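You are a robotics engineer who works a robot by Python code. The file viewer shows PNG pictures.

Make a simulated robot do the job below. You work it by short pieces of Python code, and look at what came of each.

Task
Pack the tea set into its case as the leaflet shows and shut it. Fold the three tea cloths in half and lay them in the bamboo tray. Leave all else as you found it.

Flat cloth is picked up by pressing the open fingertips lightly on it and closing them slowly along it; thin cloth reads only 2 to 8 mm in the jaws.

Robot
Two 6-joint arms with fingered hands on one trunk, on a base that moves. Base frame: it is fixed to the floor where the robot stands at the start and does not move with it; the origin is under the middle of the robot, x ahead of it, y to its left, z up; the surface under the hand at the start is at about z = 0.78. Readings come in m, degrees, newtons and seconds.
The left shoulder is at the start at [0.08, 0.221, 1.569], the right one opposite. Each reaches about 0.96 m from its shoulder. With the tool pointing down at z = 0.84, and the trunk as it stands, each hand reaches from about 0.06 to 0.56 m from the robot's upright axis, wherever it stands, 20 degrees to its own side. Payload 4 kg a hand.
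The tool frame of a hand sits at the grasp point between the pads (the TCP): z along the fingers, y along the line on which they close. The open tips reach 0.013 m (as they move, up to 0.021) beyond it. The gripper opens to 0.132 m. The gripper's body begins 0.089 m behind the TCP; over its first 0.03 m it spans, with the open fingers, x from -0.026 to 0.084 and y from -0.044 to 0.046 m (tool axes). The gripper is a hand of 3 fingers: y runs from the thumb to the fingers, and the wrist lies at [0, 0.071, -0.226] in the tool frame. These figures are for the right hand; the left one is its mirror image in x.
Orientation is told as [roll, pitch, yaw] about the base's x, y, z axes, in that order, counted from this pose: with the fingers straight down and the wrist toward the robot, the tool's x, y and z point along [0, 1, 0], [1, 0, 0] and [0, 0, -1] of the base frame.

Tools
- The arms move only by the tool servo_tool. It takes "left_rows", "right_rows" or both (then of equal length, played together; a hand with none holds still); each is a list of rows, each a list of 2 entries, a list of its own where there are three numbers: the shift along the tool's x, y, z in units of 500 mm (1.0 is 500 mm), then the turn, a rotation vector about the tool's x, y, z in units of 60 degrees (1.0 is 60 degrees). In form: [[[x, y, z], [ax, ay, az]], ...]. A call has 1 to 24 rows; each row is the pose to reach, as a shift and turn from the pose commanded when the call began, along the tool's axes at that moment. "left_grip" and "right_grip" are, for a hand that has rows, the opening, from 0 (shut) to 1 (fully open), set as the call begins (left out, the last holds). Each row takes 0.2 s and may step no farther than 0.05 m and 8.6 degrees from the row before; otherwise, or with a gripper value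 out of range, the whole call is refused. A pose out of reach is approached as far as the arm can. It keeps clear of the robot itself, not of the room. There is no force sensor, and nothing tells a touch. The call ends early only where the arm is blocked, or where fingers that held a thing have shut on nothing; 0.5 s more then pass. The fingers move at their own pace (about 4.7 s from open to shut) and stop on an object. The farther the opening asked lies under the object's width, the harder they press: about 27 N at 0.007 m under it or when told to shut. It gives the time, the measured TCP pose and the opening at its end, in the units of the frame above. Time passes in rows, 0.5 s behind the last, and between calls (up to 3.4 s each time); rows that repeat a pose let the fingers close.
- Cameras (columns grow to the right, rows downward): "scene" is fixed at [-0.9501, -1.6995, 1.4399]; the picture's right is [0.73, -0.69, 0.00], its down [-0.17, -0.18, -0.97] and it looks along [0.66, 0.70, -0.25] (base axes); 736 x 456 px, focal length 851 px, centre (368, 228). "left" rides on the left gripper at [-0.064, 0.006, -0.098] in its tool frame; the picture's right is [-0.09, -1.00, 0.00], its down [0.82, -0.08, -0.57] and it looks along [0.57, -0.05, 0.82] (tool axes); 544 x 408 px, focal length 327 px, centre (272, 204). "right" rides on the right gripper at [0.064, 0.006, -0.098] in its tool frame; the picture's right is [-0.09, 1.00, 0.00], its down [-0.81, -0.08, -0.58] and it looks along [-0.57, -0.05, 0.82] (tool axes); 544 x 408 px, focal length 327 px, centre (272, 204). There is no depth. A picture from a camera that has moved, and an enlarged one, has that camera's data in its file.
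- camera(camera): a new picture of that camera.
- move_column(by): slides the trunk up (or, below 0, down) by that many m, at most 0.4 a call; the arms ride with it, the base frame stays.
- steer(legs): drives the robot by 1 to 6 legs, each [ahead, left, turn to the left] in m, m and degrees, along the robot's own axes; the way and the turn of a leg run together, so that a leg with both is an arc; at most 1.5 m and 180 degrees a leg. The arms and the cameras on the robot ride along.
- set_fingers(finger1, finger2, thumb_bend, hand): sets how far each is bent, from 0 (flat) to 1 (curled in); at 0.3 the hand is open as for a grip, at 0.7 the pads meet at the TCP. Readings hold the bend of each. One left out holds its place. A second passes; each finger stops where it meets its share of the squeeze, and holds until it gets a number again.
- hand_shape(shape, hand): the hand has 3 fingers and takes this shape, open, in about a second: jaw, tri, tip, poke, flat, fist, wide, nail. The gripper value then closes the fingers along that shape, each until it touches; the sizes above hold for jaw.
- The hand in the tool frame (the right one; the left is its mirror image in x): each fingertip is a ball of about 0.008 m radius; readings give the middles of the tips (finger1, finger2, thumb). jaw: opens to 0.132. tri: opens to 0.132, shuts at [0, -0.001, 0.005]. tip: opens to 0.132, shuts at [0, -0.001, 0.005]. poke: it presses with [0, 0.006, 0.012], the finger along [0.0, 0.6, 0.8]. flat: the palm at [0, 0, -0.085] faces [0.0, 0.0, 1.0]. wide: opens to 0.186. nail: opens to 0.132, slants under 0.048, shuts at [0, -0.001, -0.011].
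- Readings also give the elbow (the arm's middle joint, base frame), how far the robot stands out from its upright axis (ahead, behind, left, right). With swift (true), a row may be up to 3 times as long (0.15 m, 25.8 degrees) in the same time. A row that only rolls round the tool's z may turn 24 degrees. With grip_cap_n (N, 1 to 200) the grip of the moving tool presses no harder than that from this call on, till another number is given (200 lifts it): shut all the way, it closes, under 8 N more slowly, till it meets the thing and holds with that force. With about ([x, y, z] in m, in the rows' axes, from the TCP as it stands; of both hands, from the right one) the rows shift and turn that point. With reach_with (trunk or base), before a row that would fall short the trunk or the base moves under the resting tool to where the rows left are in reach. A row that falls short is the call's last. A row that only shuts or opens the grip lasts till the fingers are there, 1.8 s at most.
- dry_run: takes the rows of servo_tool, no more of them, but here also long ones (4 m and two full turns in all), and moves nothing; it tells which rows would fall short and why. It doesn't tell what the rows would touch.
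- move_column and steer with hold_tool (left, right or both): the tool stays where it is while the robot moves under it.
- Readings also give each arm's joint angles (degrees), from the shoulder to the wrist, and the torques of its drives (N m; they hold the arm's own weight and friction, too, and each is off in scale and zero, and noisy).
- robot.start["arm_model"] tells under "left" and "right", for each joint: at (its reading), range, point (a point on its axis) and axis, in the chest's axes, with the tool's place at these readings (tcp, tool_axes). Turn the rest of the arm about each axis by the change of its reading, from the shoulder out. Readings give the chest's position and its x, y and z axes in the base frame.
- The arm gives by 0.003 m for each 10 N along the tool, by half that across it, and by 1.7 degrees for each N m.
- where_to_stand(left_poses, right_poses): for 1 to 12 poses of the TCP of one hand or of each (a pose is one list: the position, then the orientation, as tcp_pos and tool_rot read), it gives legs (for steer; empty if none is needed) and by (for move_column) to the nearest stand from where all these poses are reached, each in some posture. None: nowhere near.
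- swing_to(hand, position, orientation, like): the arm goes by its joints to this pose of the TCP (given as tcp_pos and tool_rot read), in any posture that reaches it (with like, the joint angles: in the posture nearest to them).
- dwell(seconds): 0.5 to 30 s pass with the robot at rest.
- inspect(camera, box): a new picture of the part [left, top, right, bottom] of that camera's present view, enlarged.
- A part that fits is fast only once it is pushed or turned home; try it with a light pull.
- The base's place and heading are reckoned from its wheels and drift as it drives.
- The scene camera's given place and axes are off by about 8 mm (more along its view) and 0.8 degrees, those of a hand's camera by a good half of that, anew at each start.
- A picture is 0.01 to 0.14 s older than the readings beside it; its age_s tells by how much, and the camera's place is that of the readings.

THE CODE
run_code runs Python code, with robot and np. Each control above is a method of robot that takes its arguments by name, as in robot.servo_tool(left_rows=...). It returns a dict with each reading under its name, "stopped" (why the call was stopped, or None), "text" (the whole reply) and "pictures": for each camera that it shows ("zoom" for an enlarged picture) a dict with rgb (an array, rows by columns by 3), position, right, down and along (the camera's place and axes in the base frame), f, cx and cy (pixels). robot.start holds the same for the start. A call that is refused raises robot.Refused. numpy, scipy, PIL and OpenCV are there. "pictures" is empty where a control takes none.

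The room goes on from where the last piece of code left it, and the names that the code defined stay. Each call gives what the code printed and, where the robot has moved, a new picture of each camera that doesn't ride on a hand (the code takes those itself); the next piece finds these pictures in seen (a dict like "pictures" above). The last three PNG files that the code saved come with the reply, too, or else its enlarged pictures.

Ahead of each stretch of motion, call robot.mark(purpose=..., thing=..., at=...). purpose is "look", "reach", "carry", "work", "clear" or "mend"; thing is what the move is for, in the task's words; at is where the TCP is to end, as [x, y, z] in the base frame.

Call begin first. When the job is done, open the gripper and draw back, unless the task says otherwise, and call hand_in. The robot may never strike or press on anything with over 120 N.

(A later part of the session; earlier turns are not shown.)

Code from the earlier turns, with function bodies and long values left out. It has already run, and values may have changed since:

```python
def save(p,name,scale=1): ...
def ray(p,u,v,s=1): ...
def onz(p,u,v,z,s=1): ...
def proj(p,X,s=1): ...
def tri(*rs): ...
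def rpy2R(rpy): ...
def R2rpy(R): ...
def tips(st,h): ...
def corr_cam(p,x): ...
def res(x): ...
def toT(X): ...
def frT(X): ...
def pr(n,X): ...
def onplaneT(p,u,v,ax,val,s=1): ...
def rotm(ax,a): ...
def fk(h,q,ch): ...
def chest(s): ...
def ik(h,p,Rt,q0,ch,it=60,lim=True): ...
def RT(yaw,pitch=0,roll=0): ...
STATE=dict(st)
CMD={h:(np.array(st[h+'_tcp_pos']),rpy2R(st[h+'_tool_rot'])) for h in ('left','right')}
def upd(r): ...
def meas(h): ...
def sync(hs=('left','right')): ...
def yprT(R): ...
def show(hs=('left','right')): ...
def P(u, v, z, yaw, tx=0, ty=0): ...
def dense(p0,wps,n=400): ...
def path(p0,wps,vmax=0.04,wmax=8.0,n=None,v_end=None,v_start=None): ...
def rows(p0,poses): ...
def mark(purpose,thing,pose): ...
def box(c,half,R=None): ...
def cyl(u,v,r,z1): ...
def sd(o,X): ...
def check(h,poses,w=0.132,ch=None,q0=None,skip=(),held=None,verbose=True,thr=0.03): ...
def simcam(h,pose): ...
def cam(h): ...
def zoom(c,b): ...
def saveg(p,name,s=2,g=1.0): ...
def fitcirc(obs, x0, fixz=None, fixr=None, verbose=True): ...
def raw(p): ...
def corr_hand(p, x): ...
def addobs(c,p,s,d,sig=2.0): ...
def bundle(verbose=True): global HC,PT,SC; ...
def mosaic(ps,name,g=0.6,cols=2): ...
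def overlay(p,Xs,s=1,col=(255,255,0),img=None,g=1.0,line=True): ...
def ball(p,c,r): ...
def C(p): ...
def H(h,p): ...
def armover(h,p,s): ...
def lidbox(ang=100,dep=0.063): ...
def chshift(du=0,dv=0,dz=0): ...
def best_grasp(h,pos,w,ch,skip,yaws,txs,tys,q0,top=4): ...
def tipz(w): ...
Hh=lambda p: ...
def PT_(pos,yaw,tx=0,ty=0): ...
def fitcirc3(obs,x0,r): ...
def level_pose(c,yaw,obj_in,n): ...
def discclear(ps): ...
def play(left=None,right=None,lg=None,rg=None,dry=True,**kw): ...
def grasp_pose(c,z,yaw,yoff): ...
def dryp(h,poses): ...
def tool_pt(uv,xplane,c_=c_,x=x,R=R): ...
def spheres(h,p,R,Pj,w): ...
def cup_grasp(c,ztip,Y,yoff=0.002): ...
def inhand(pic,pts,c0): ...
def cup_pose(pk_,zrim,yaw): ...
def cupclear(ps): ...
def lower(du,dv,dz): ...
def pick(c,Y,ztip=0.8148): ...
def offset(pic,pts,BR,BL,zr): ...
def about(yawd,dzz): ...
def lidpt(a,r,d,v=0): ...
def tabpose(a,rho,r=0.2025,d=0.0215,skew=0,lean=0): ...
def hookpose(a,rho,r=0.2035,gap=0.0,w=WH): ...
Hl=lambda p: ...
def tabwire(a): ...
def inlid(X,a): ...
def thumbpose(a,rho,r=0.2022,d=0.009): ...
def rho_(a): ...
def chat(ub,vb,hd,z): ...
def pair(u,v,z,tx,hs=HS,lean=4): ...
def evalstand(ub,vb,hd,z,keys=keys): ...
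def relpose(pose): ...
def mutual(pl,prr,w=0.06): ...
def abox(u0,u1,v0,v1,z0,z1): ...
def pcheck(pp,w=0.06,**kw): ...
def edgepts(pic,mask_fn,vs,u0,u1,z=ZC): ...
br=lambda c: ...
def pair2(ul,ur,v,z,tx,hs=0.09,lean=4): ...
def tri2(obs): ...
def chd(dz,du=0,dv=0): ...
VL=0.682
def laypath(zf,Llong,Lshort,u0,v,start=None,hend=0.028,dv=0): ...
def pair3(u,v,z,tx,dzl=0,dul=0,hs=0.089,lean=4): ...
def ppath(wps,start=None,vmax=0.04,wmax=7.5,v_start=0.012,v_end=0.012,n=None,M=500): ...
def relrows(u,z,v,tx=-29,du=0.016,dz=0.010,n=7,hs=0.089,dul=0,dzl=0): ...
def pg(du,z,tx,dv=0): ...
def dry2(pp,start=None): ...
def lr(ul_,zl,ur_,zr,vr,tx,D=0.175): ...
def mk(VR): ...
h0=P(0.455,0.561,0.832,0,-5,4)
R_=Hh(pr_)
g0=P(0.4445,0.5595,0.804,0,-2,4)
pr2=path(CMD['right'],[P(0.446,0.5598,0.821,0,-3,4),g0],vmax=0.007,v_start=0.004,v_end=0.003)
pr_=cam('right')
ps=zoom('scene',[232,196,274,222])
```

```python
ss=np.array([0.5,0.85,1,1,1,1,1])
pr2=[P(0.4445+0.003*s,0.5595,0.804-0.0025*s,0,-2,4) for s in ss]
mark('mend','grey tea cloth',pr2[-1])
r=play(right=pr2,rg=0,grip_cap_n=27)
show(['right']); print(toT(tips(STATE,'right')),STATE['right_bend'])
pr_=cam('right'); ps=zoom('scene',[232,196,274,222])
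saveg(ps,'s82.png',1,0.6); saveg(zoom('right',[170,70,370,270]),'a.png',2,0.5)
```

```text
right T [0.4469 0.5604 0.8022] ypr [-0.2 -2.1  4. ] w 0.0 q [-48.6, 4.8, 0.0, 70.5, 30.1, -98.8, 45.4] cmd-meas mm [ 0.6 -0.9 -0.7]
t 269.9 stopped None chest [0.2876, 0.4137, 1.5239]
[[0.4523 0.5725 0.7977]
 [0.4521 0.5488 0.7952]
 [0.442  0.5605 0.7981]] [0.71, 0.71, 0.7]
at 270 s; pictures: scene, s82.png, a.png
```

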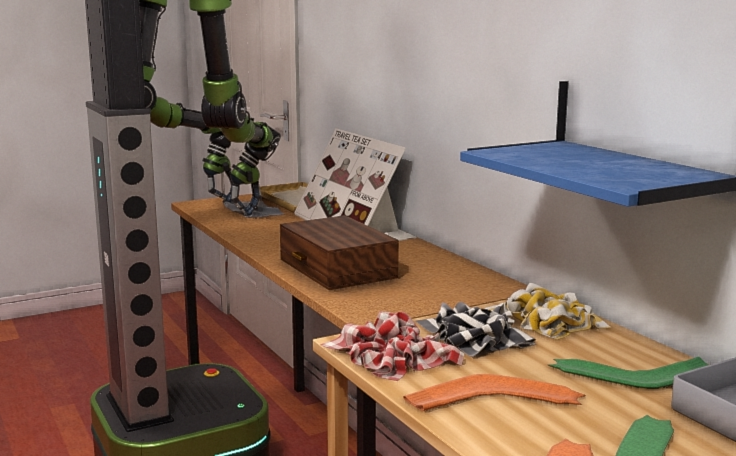

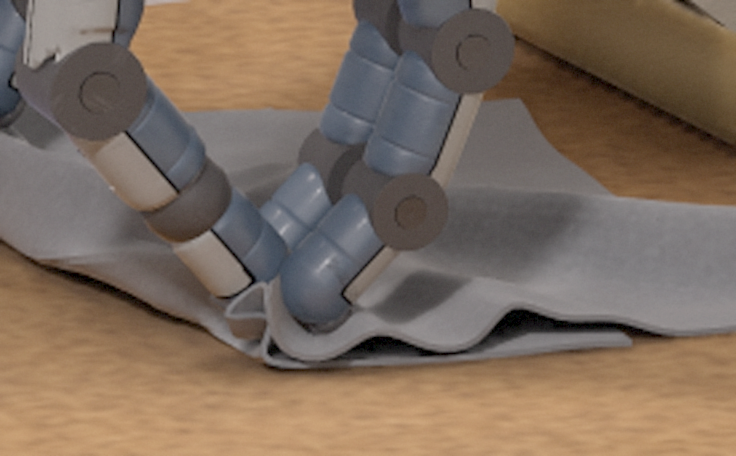

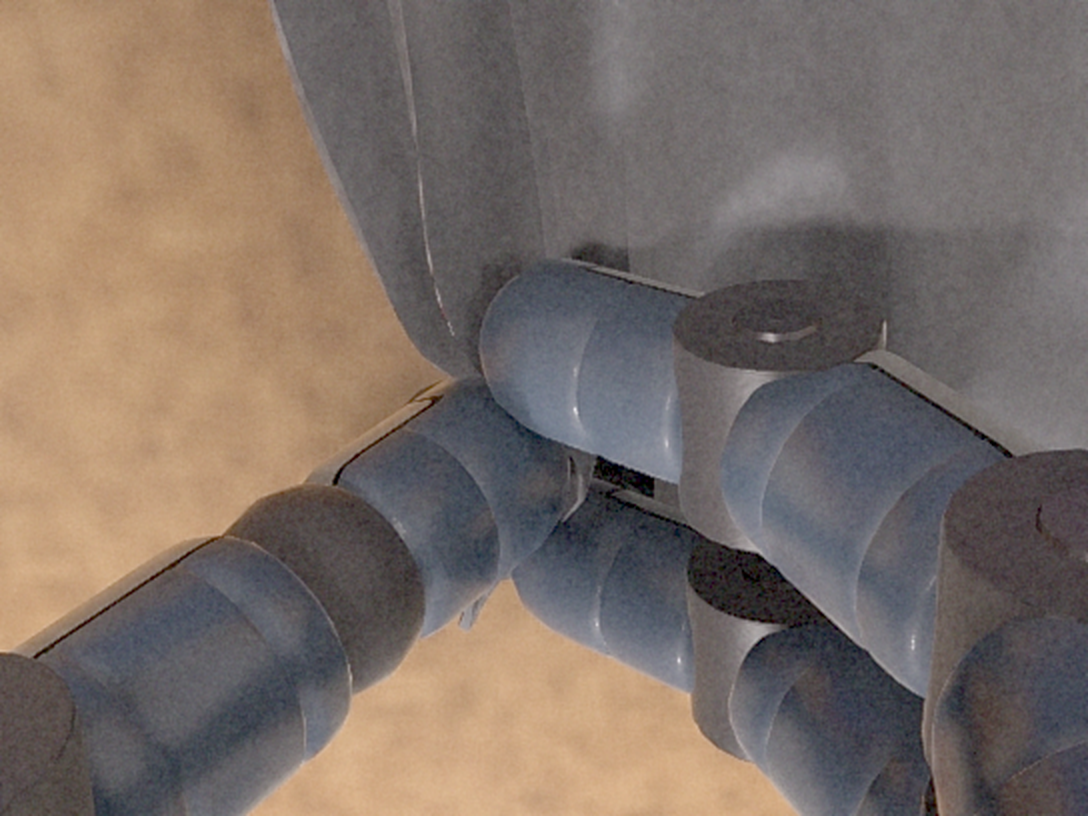

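```python
pp=ppath([lr(0.452,0.832,0.452,0.830,0.5595,-10)|dict(left=P(0.452,0.7345,0.832,0,-17,-4))],vmax=0.01,v_start=0.004,v_end=0.008)
pcheck(pp,0.008); print(dry2(pp))
mark('carry','grey tea cloth',pair(0.69,VL,0.825,-29,hs=0.0875)['left'])
try: r=play(left=pp['left'],right=pp['right'])
except RuntimeError as e: print(e)
show()
ps=zoom('scene',[222,185,282,223]); saveg(ps,'s83.png',1,0.6)
```

```text
left 4 rows, ik err 0.0001 qmin [  15.  -24.    0.   99.   -3. -103.  -16.] qmax [  15.  -22.    0.  104.   -3. -102.  -16.] qend [  15.  -24.    0.  104.   -3. -103.  -16.] 
   {'table': (0.015, 'thumb', 0)}
right 4 rows, ik err 0.0001 qmin [-51.   0.   0.  73.  26. -99.  46.] qmax [-49.   4.   0.  82.  29. -98.  49.] qend [-51.   0.   0.  82.  26. -98.  49.] 
   {'table': (0.0131, 'thumb', 0)}
arm to arm (0.017, 3, 'cam', 'cam')
every row is in reach
left T [0.45   0.7326 0.8327] ypr [  0.7 -17.   -4.3] w 0.005 q [15.8, -24.7, 0.0, 104.4, -2.6, -102.8, -17.0] cmd-meas mm [ 2.   1.9 -0.7]
right T [0.4511 0.5602 0.831 ] ypr [-0.1 -9.9  3.8] w 0.0 q [-51.8, 0.4, 0.0, 81.8, 25.5, -98.7, 50.2] cmd-meas mm [ 0.9 -0.7 -1. ]
t 271.3 stopped None chest [0.2872, 0.4136, 1.5239]
at 272 s; pictures: scene, s83.png
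```

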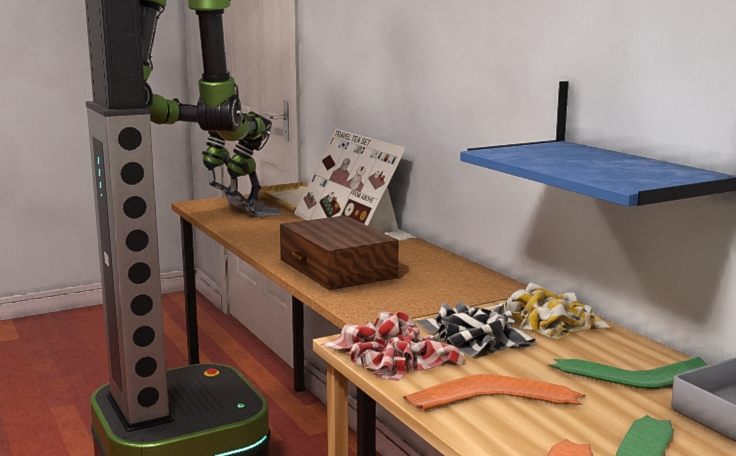

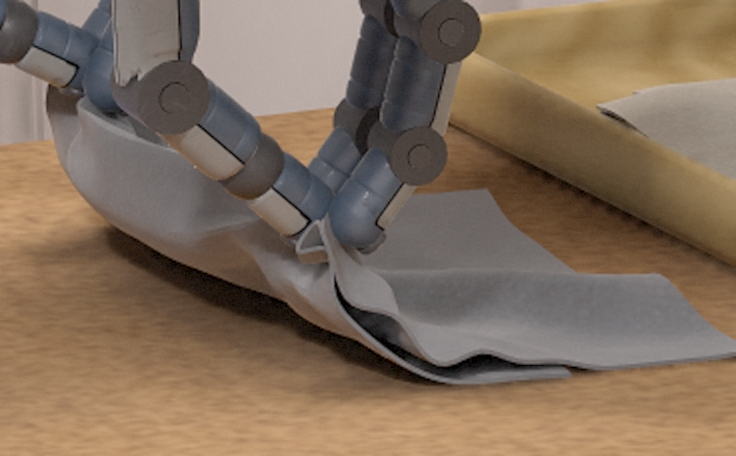

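```python
def lr2(ul_,zl,ur_,zr,vr,txl,txr):
    g_=lr(ul_,zl,ur_,zr,vr,txl); g_['right']=P(ur_,vr,zr,0,txr,4); return g_
pp=ppath([lr2(0.474,0.868,0.474,0.866,0.560,-22,-18),lr2(0.510,0.915,0.510,0.913,0.563,-29,-27),lr(0.540,0.957,0.540,0.955,0.572,-34)],vmax=0.02,v_start=0.008,v_end=0.008)
pcheck(pp,0.008); print(dry2(pp))
try: r=play(left=pp['left'],right=pp['right'])
except RuntimeError as e: print(e)
show()
pl=cam('left'); pr_=cam('right'); ps=zoom('scene',[235,140,315,205])
saveg(pl,'l44.png',2,0.6); saveg(pr_,'r84.png',2,0.6); saveg(ps,'s84.png',1,0.65)
```

```text
left 9 rows, ik err 0.0001 qmin [  15.  -25.    0.  106.   -2. -107.  -18.] qmax [  17.  -23.    0.  122.    2. -103.  -17.] qend [  17.  -23.    0.  122.    2. -107.  -18.] 
   {}
right 9 rows, ik err 0.0001 qmin [ -53.   -2.    0.   84.    7. -102.   50.] qmax [-52.  -0.   0. 102.  24. -99.  53.] qend [ -53.   -1.    0.  102.    7. -102.   53.] 
   {}
arm to arm (0.014, 8, 'cam', 'cam')
left hand would fall short: row 2, 3, 4, 5, 6, 7, 8, 9 (row 2: the arm would meet the robot's body; short by 0.005 m and 1.0 degrees; the last pose is in reach with the trunk moved by -0.05 m; with reach_with the robot looks for a place from which the rows are in reach)
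dry run (chunk 0): left hand would fall short: row 2, 3, 4, 5, 6, 7, 8, 9 (row 2: the arm would meet the robot's body; short by 0.005 m and 1.0 degrees; the last pose is in reach with the trunk moved by -0.05 m; with reach_with the robot looks for a place from which the rows are in reach)
left fingertips at the last pose, as now bent (base frame): [[0.714, 0.568, 0.954], [0.725, 0.591, 0.961], [0.71, 0.582, 0.956]]
right fingertips at the last pose, as now bent (base frame): [[0.679, 0.424, 0.954], [0.673, 0.401, 0.953], [0.667, 0.415, 0.95]]
left T [0.45   0.7326 0.8327] ypr [  0.7 -17.   -4.3] w 0.005 q [15.8, -24.7, 0.0, 104.4, -2.6, -102.8, -17.0] cmd-meas mm [ 2.   1.9 -0.7]
right T [0.4511 0.5602 0.831 ] ypr [-0.1 -9.9  3.8] w 0.0 q [-51.8, 0.4, 0.0, 81.8, 25.5, -98.7, 50.2] cmd-meas mm [ 0.9 -0.7 -1. ]
t 271.3 stopped None chest [0.2872, 0.4136, 1.5239]
at 272 s; pictures: scene, l44.png, r84.png, s84.png
```

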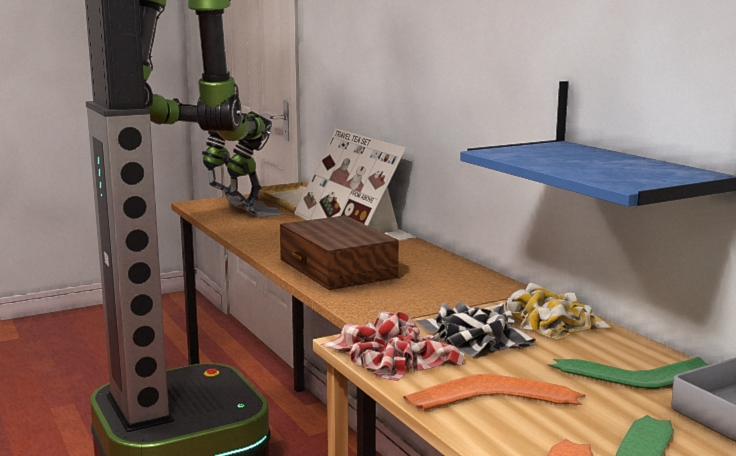

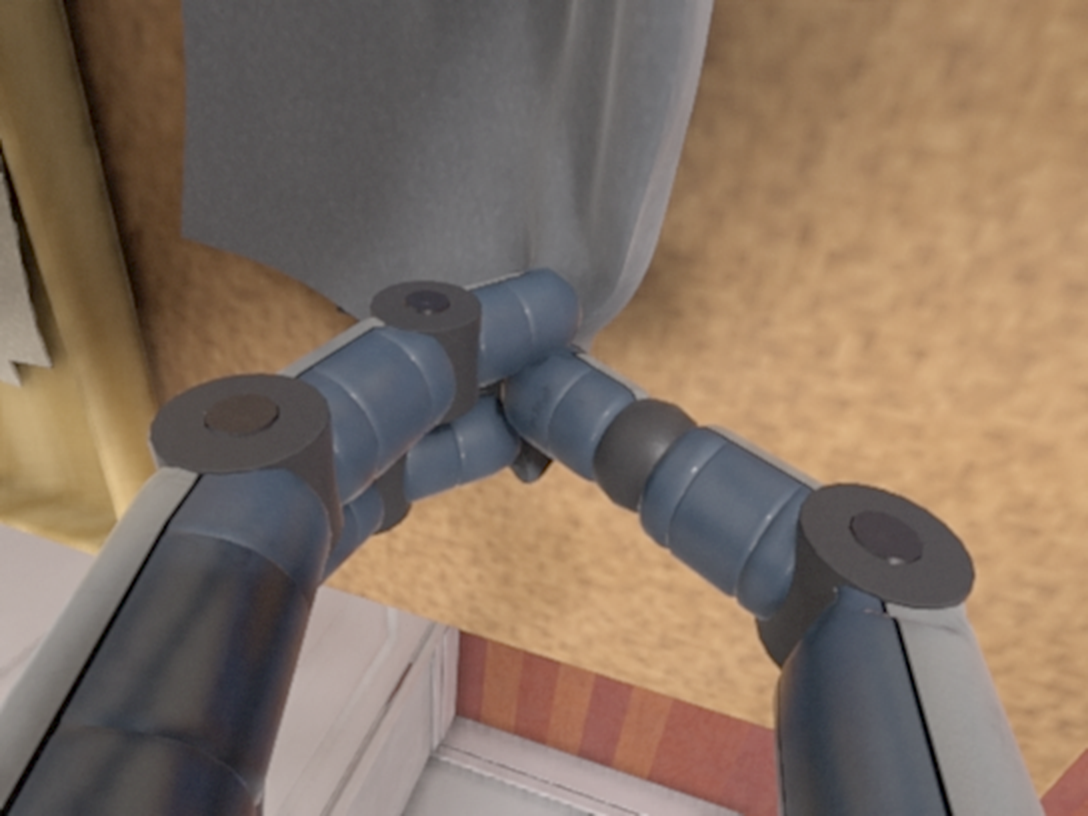

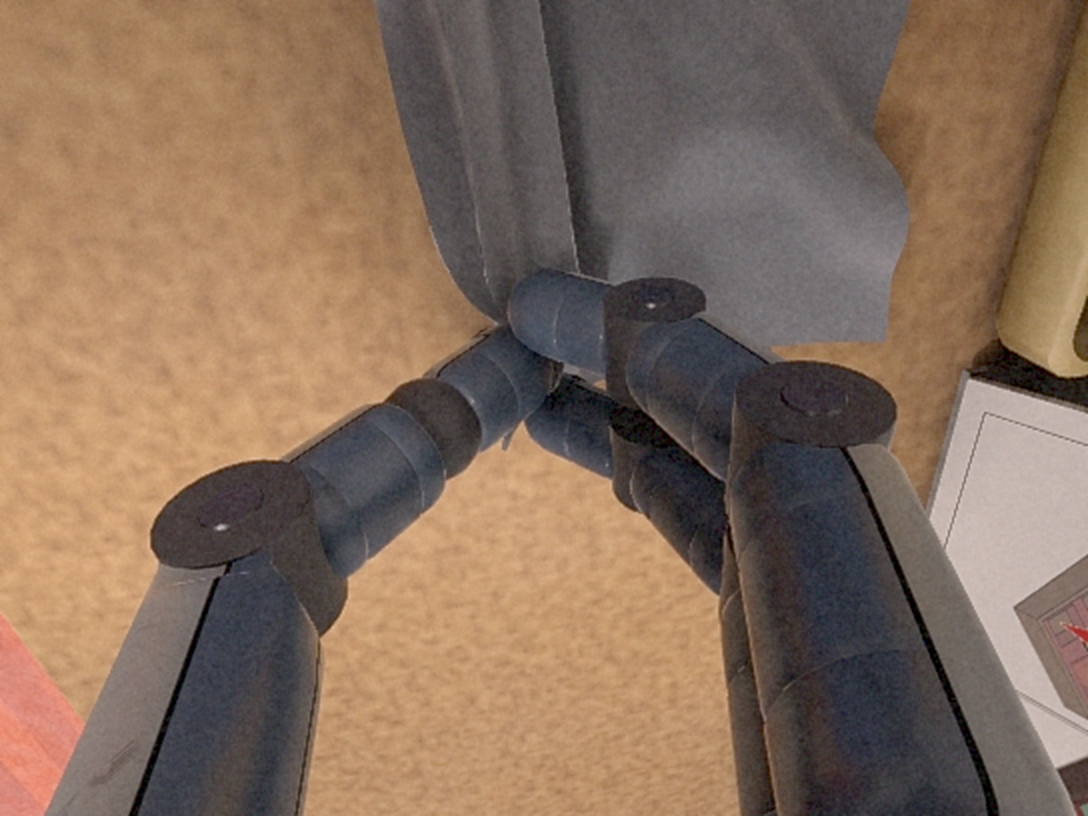

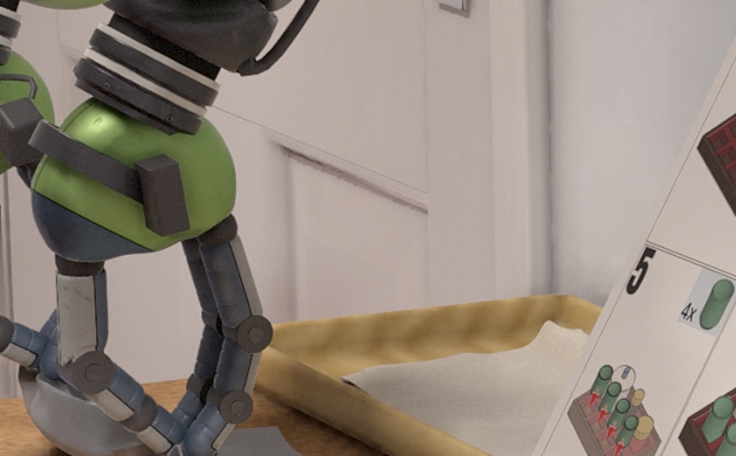

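```python
pp=ppath([lr2(0.484,0.866,0.482,0.864,0.559,-20,-17),lr2(0.520,0.915,0.519,0.913,0.562,-27,-26),lr(0.548,0.957,0.548,0.955,0.570,-33)],vmax=0.02,v_start=0.008,v_end=0.008)
pcheck(pp,0.008); t_=dry2(pp); print(t_)
if 'every row' in t_:
    try: r=play(left=pp['left'],right=pp['right'])
    except RuntimeError as e: print(e)
    show()
    pl=cam('left'); pr_=cam('right'); ps=zoom('scene',[235,140,315,205])
    saveg(pl,'l44.png',2,0.6); saveg(pr_,'r84.png',2,0.6); saveg(ps,'s84.png',1,0.65)
```

```text
left 9 rows, ik err 0.0002 qmin [  14.  -24.    0.  105.   -2. -108.  -16.] qmax [  16.  -21.    0.  121.    2. -104.  -15.] qend [  16.  -21.    0.  121.    2. -108.  -16.] 
   {}
right 9 rows, ik err 0.0002 qmin [ -52.   -1.    0.   84.    8. -103.   50.] qmax [-51.   0.   0. 101.  24. -99.  52.] qend [ -52.    0.    0.  101.    8. -103.   52.] 
   {}
arm to arm (0.015, 1, 'cam', 'cam')
every row is in reach
left T [0.5462 0.7437 0.9574] ypr [  1.6 -32.9  -4.6] w 0.005 q [16.2, -21.6, 0.0, 121.9, 1.7, -108.1, -16.6] cmd-meas mm [ 1.8  1.3 -0.4]
right T [0.5475 0.571  0.9559] ypr [ -1.  -33.1   4.3] w 0.0 q [-52.6, 0.4, 0.0, 101.7, 7.8, -103.4, 52.5] cmd-meas mm [ 0.5 -1.  -0.9]
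t 273.9 stopped None chest [0.2877, 0.4137, 1.5239]
at 275 s; pictures: scene, l44.png, r84.png, s84.png
```

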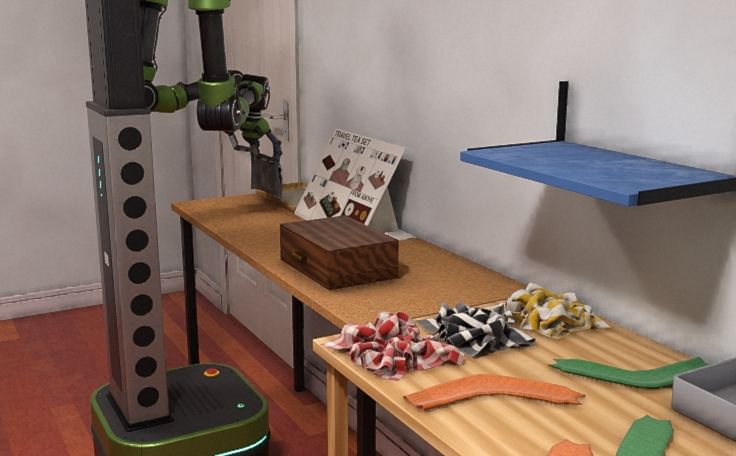

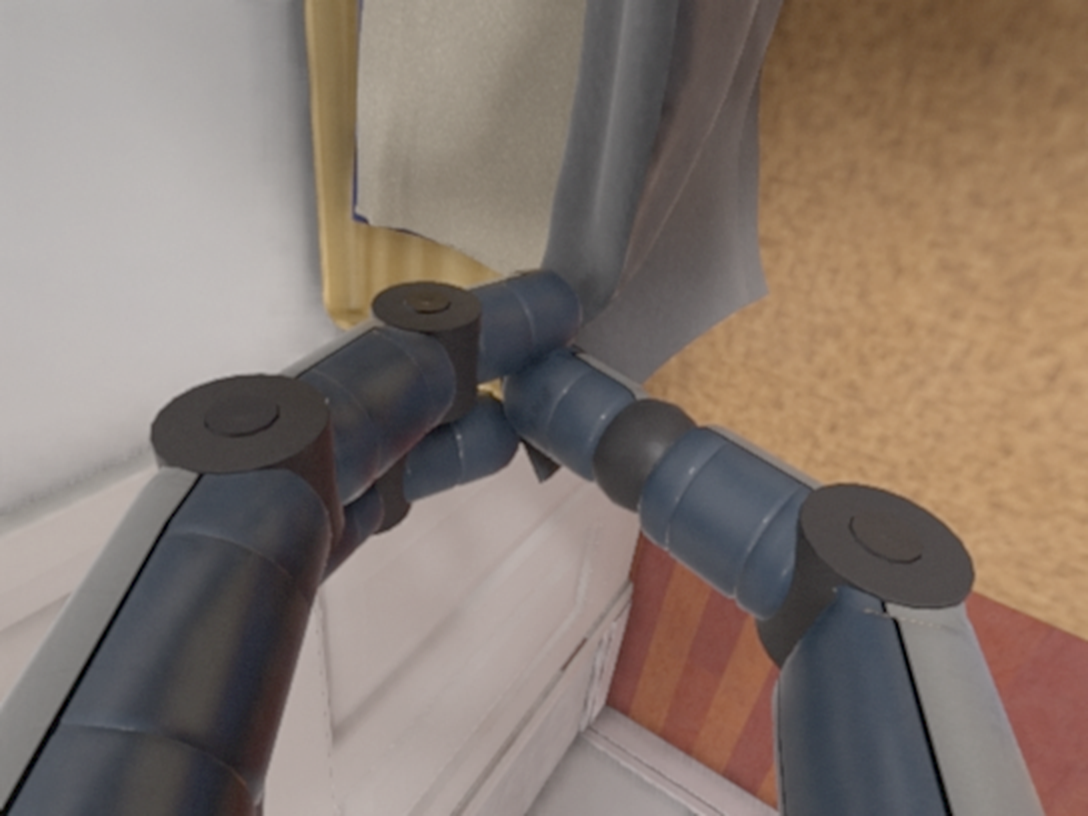

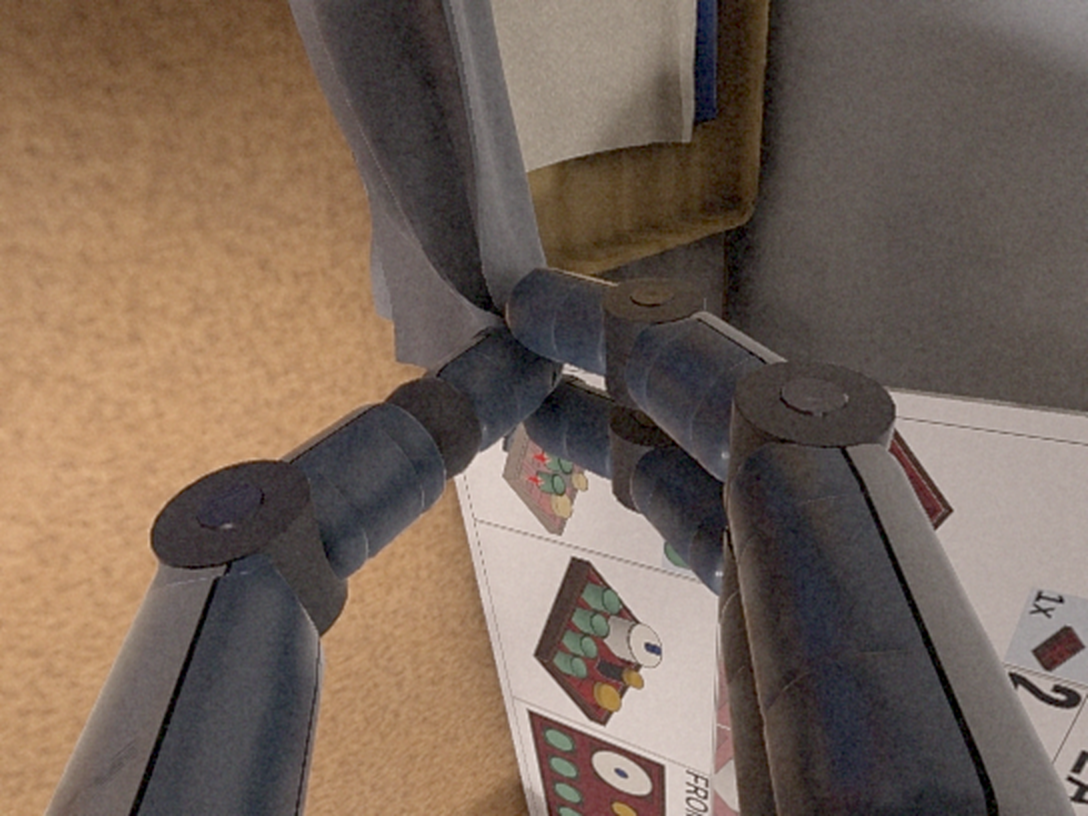

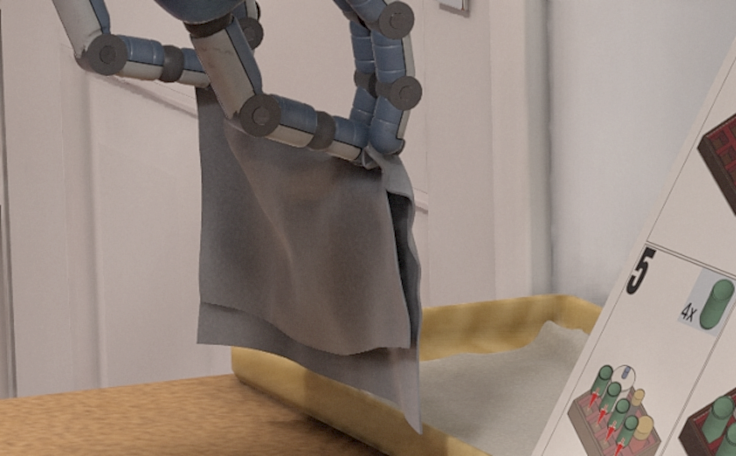

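```python
L=Hl(pl); R_=Hh(pr_)
print('FL',tri2([(L,767,292,2),(ps,197,343,1)]),'NL',tri2([(L,738,308,2),(ps,199,302,1)]))
print('FR',tri2([(R_,378,315,2),(ps,420,435,1)]),'NR',tri2([(R_,396,361,2),(ps,410,347,1)]))
for x,y in [(370,200),(345,130),(290,5)]: print('R lower edge',toT(onz(R_,x,y,0.83,2)))
for x,y in [(758,200),(760,80),(780,5)]: print('L lower edge',toT(onz(L,x,y,0.828,2)))
```

```text
FL (array([0.5393, 0.7599, 0.8197]), [0.0001, 0.0001]) NL (array([0.5422, 0.7613, 0.8394]), [0.0008, 0.0008])
FR (array([0.5606, 0.5392, 0.8177]), [0.0005, 0.0005]) NR (array([0.5535, 0.5373, 0.8586]), [0.0019, 0.0019])
R lower edge [0.5648 0.5827 0.83  ]
R lower edge [0.5622 0.6048 0.83  ]
R lower edge [0.5555 0.6388 0.83  ]
L lower edge [0.549  0.7297 0.828 ]
L lower edge [0.5581 0.697  0.828 ]
L lower edge [0.558  0.6781 0.828 ]
at 275 s; pictures: none, as the robot has not moved
```

```python
vr=0.605
a_=[lr(0.600,0.957,0.592,0.955,0.598,-33),lr(0.622,0.947,0.610,0.945,vr,-33),lr(0.624,0.930,0.611,0.928,vr,-33)]
b_=[lr(0.635,0.919,0.622,0.917,vr,-32.5),lr(0.635,0.909,0.623,0.908,vr,-32),lr(0.647,0.890,0.625,0.890,vr,-31.5),lr(0.672,0.862,0.652,0.862,vr,-30.5),lr(0.708,0.825,0.692,0.825,vr,-29)]
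p1=ppath(a_,vmax=0.018,v_start=0.008,v_end=0.006); e1={h:p1[h][-1] for h in p1}
p2=ppath(b_,start=e1,vmax=0.010,v_start=0.006,v_end=0.005)
pp={h:p1[h]+p2[h] for h in p1}
pcheck(pp,0.008); t_=dry2(pp); print(t_)
if 'every row' in t_:
    mark('carry','grey tea cloth',pp['left'][-1])
    try: r=play(left=pp['left'],right=pp['right'])
    except RuntimeError as e: print(e)
    show()
    pl=cam('left'); pr_=cam('right'); ps=zoom('scene',[255,168,318,210])
    saveg(pl,'l45.png',2,0.6); saveg(pr_,'r85.png',2,0.6); saveg(ps,'s85.png',1,0.65)
```

```text
left 22 rows, ik err 0.0002 qmin [  14.  -19.    0.   70.    1. -110.  -19.] qmax [ 18.   9.   0. 120.   1. -91. -15.] qend [ 14.   9.   0.  70.   1. -91. -15.] 
   {'table': (0.0263, 'thumb', 21), 'tr_floor': (0.0203, 'thumb', 21)}
right 22 rows, ik err 0.0002 qmin [ -51.    2.    0.   40.    8. -103.   36.] qmax [-40.  29.   0. 100.  10. -75.  52.] qend [-40.  29.   0.  40.  10. -75.  36.] 
   {'table': (0.0263, 'thumb', 21), 'tr_floor': (0.0203, 'thumb', 21)}
arm to arm (0.015, 0, 'cam', 'cam')
every row is in reach
left T [0.7063 0.7781 0.8257] ypr [  1.3 -29.2  -4.4] w 0.005 q [14.1, 7.6, 0.0, 71.9, 0.9, -90.7, -15.1] cmd-meas mm [ 1.7  1.1 -0.7]
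right T [0.6912 0.6064 0.8256] ypr [ -1.2 -28.8   4.2] w 0.0 q [-40.9, 28.2, 0.0, 41.7, 10.2, -76.2, 36.5] cmd-meas mm [ 0.8 -1.4 -0.6]
t 279.8 stopped None chest [0.2896, 0.4138, 1.5239]
at 280 s; pictures: scene, l45.png, r85.png, s85.png
```

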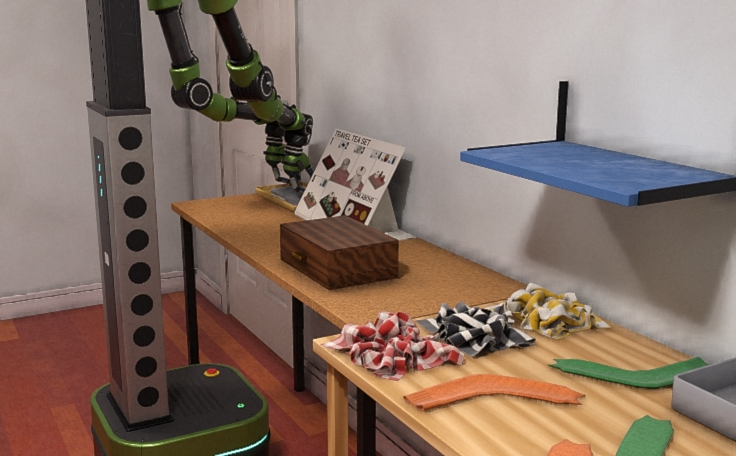

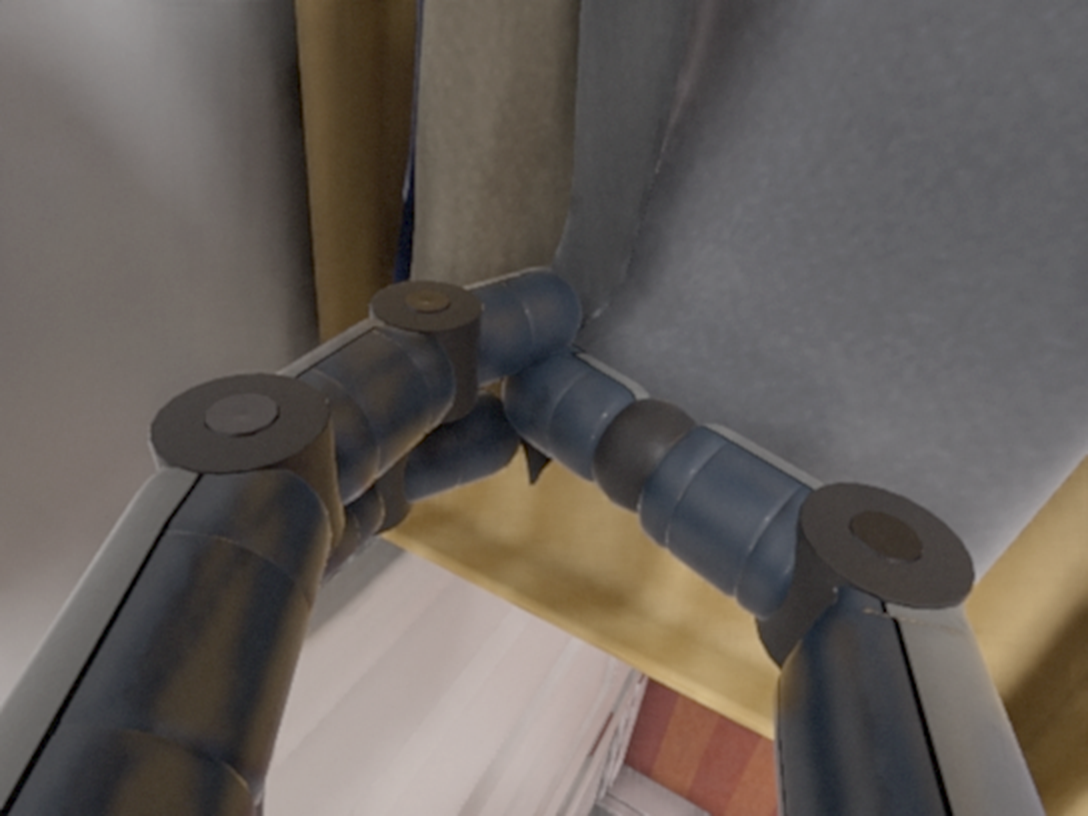

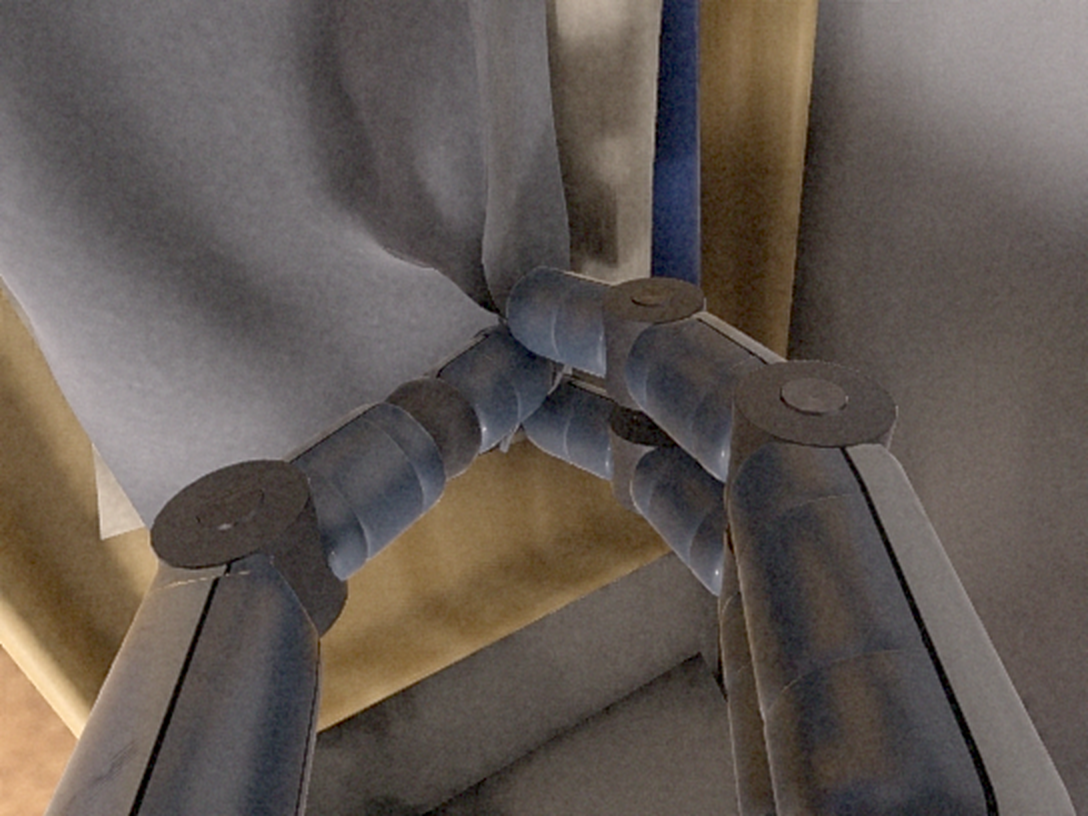

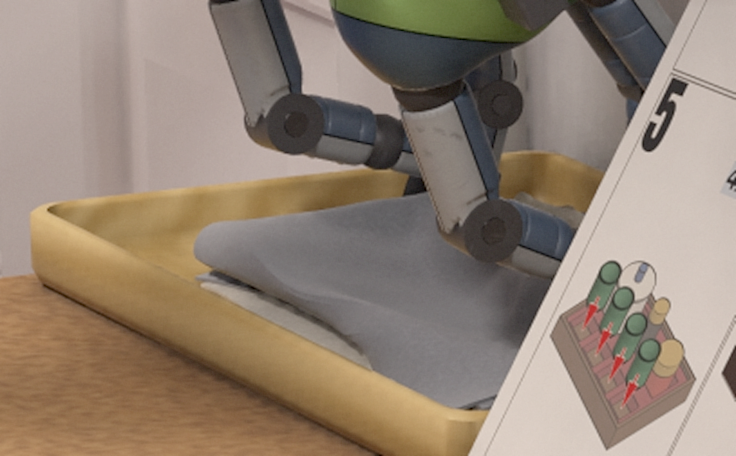

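```python
L=Hl(pl); R_=Hh(pr_)
a=zoom('scene',[266,182,302,208]); saveg(a,'a.png',1,0.55)
saveg(zoom('left',[400,120,544,330]),'b.png',2,0.6); saveg(zoom('right',[0,100,160,300]),'c.png',2,0.6)
for z in (0.795,0.805): print(z,'L nose',toT(onz(L,975,580,z,2)),toT(onz(L,1085,458,z,2)),'R',toT(onz(R_,150,528,z,2)),toT(onz(R_,5,282,z,2)))
for v in (0.785,0.795): 
    for x,y in ((195,240),(197,277)):
        o,d=ray(ps,x,y,1); oT,dT=toT(o),toT(d); print((x,y),v,oT+dT*(v-oT[1])/dT[1])
```

```text
0.795 L nose [0.6259 0.8013 0.795 ] [0.6222 0.7715 0.795 ] R [0.6189 0.5872 0.795 ] [0.6181 0.6385 0.795 ]
0.805 L nose [0.6289 0.7944 0.805 ] [0.6256 0.7671 0.805 ] R [0.6211 0.5933 0.805 ] [0.6204 0.6406 0.805 ]
(195, 240) 0.785 [0.6219 0.785  0.802 ]
(197, 277) 0.785 [0.6222 0.785  0.7899]
(195, 240) 0.795 [0.626  0.795  0.7996]
(197, 277) 0.795 [0.6263 0.795  0.7875]
at 280 s; pictures: a.png, b.png, c.png
```

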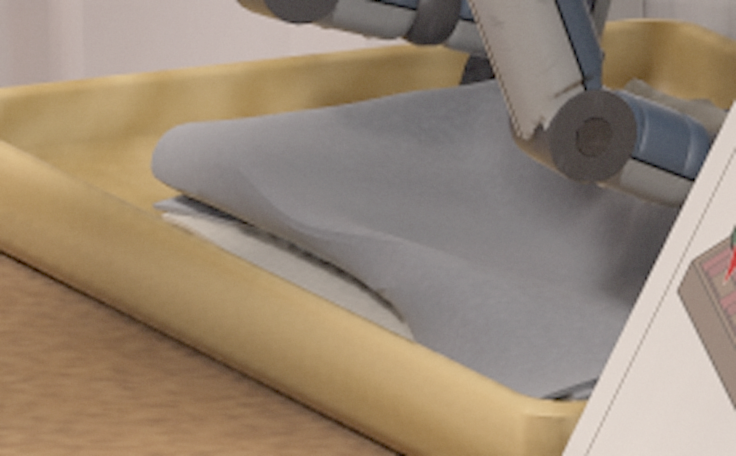

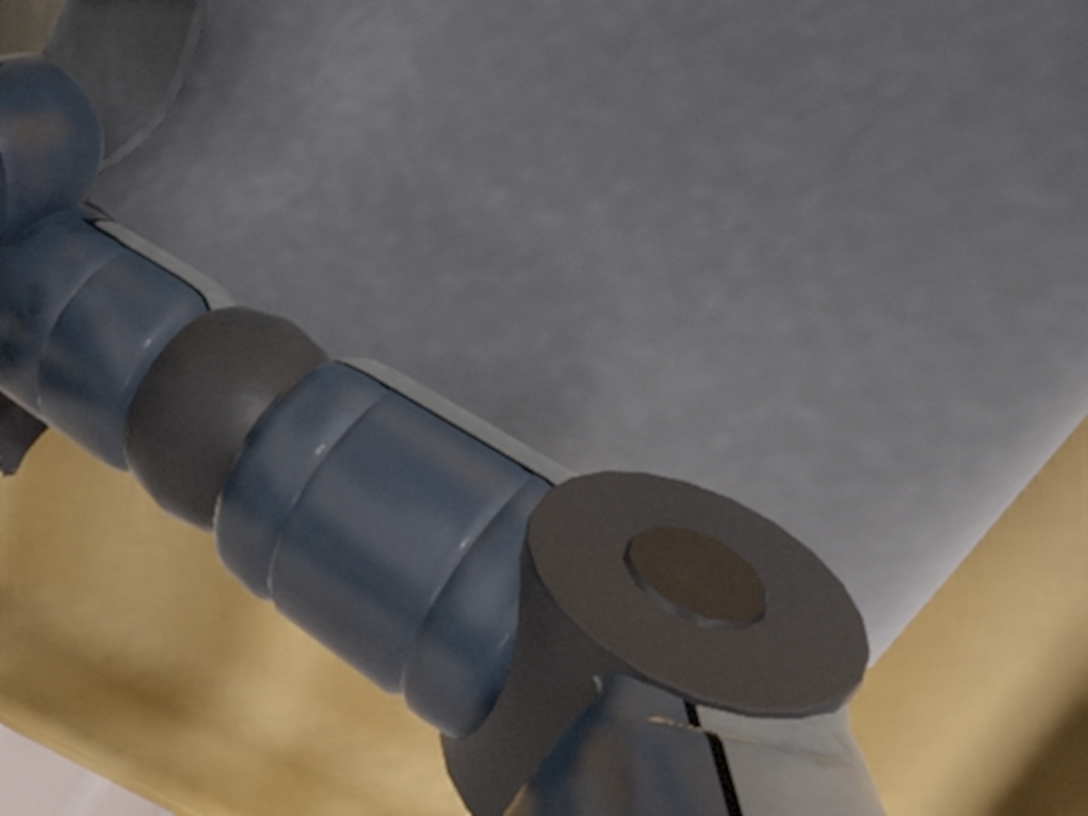

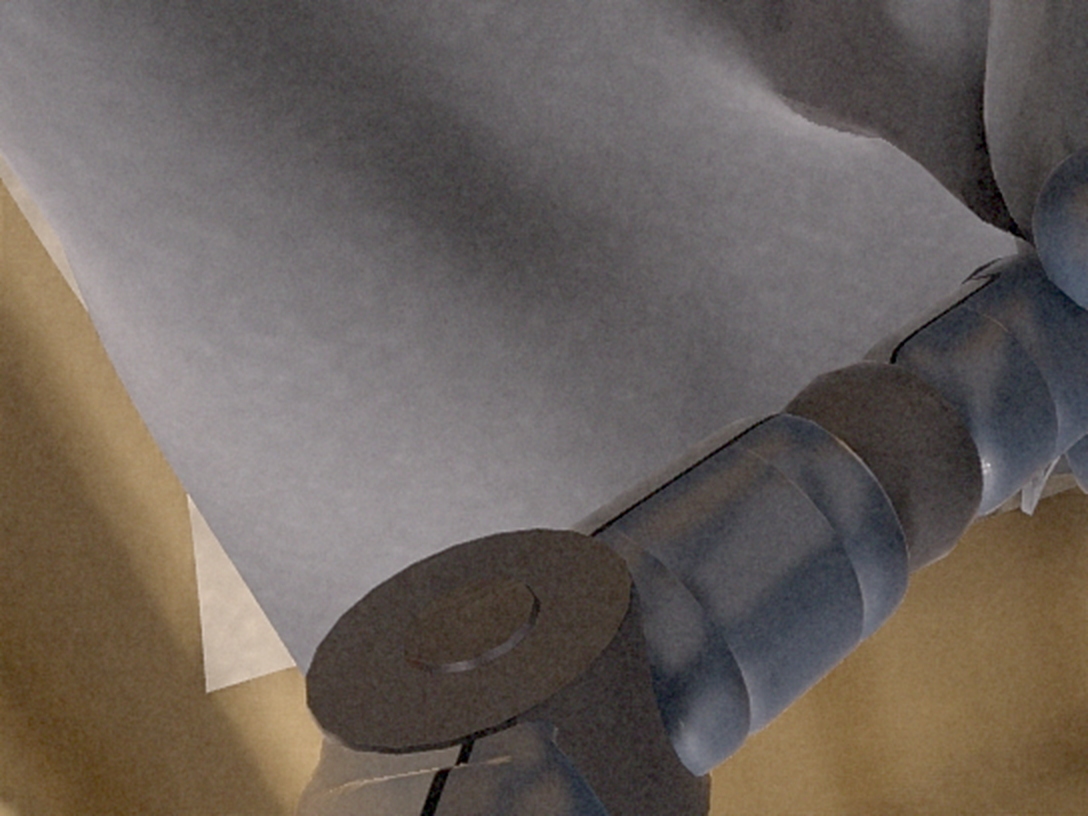

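```python
up=[lr(0.681,0.858,0.669,0.847,vr,-30.5),lr(0.653,0.893,0.646,0.868,vr+0.001,-32),lr(0.634,0.926,0.631,0.886,vr+0.002,-33)]
dn=[lr(0.645,0.915,0.637,0.881,vr+0.002,-32.5),lr(0.660,0.900,0.647,0.871,vr+0.001,-32),lr(0.688,0.862,0.670,0.849,vr,-30.5),lr(0.717,0.825,0.696,0.825,vr,-29)]
p1=ppath(up,vmax=0.016,v_start=0.006,v_end=0.005); e1={h:p1[h][-1] for h in p1}
p2=ppath(dn,start=e1,vmax=0.011,v_start=0.005,v_end=0.005)
pp={h:p1[h]+p2[h] for h in p1}
pcheck(pp,0.008); t_=dry2(pp); print(t_)
if 'every row' in t_:
    mark('mend','grey tea cloth',pp['left'][-1])
    try: r=play(left=pp['left'],right=pp['right'])
    except RuntimeError as e: print(e)
    show()
    pl=cam('left'); pr_=cam('right'); ps=zoom('scene',[262,176,310,208])
    saveg(pl,'l46.png',2,0.6); saveg(pr_,'r86.png',2,0.6); saveg(ps,'s86.png',1,0.6)
```

```text
left 22 rows, ik err 0.0002 qmin [  14.   -7.    0.   69.    1. -105.  -18.] qmax [ 17.  10.   0. 105.   1. -90. -15.] qend [ 14.  10.   0.  69.   1. -90. -15.] 
   {'table': (0.0263, 'thumb', 21), 'tr_floor': (0.0203, 'thumb', 21)}
right 22 rows, ik err 0.0002 qmin [-47.  13.   0.  40.   8. -89.  35.] qmax [-40.  29.   0.  74.  10. -75.  45.] qend [-40.  29.   0.  40.  10. -75.  35.] 
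   {'table': (0.0263, 'thumb', 21), 'tr_floor': (0.0203, 'thumb', 21)}
arm to arm (0.016, 0, 'cam', 'cam')
every row is in reach
left T [0.7162 0.778  0.8257] ypr [  1.3 -29.2  -4.2] w 0.005 q [13.7, 9.2, 0.0, 70.0, 0.9, -90.4, -14.7] cmd-meas mm [ 0.8  0.8 -0.7]
right T [0.6954 0.6065 0.8255] ypr [ -1.2 -29.1   4.4] w 0.0 q [-40.7, 28.7, 0.0, 40.8, 10.1, -75.6, 36.1] cmd-meas mm [ 0.6 -1.5 -0.5]
t 284.8 stopped None chest [0.2903, 0.4139, 1.5239]
at 285 s; pictures: scene, l46.png, r86.png, s86.png
```

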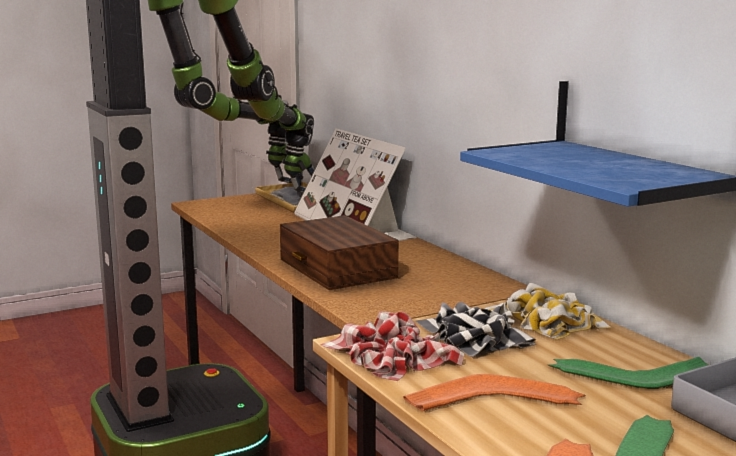

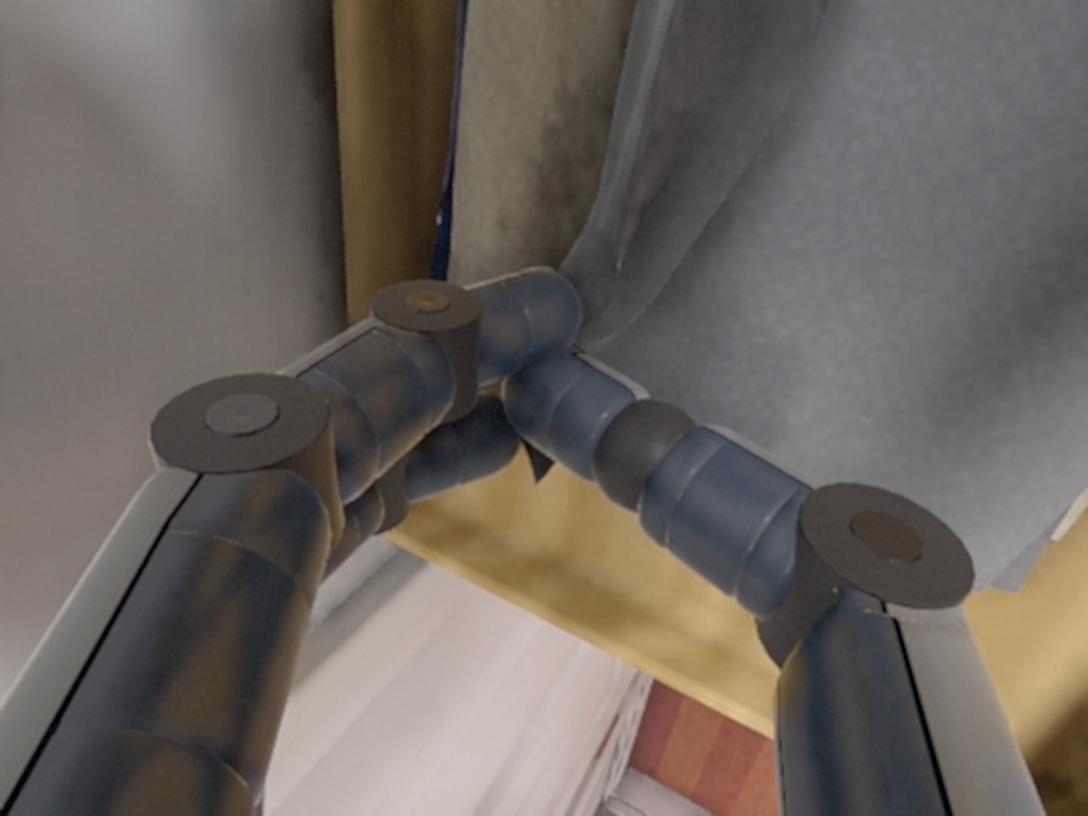

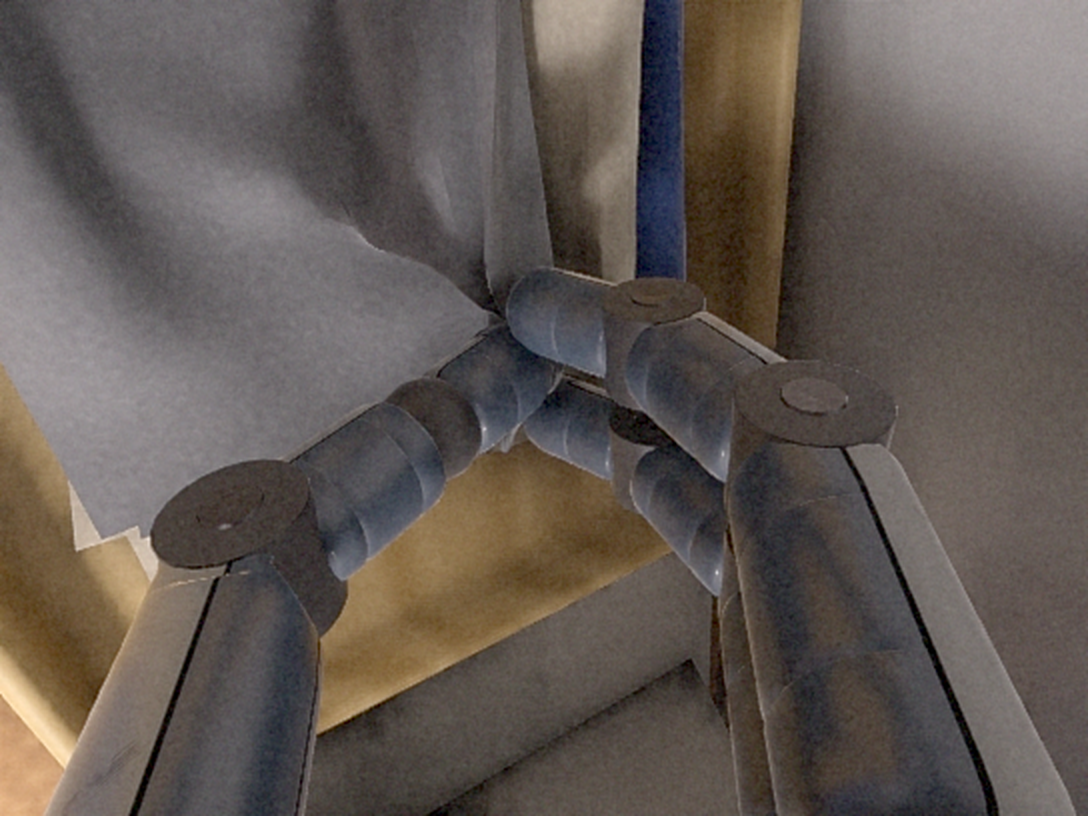

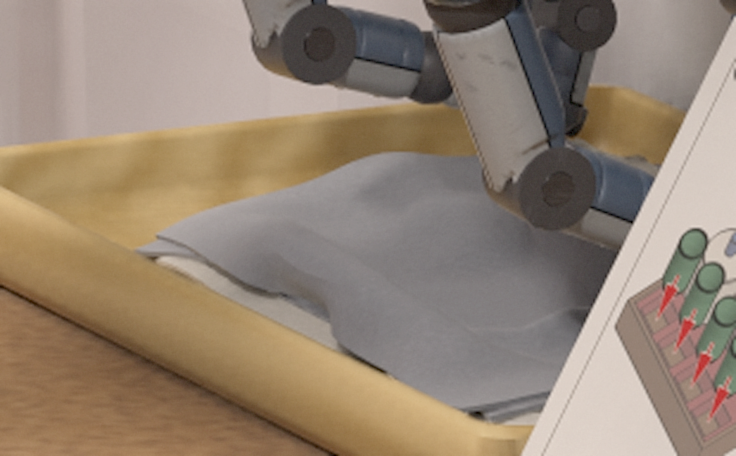

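```python
L=Hl(pl); R_=Hh(pr_)
print('L top',toT(onz(L,990,585,0.794,2)),'L bottom',toT(onz(L,1018,590,0.79,2)),'R a',toT(onz(R_,100,538,0.795,2)),'R b',toT(onz(R_,137,527,0.792,2)))
a=zoom('scene',[272,187,298,205]); saveg(a,'a.png',1,0.5)
saveg(zoom('right',[0,170,120,300]),'c.png',2,0.6); saveg(zoom('left',[440,200,544,320]),'b.png',2,0.6)
print('fold L',toT(onz(L,600,195,0.805,2)),toT(onz(L,635,10,0.805,2)),'R',toT(onz(R_,550,250,0.805,2)),toT(onz(R_,522,10,0.805,2)))
```

```text
L top [0.6329 0.8021 0.794 ] L bottom [0.6274 0.8035 0.79  ] R a [0.6154 0.5894 0.795 ] R b [0.6209 0.5871 0.792 ]
fold L [0.7181 0.7471 0.805 ] [0.717  0.7189 0.805 ] R [0.7129 0.6232 0.805 ] [0.7125 0.6658 0.805 ]
at 285 s; pictures: a.png, c.png, b.png
```

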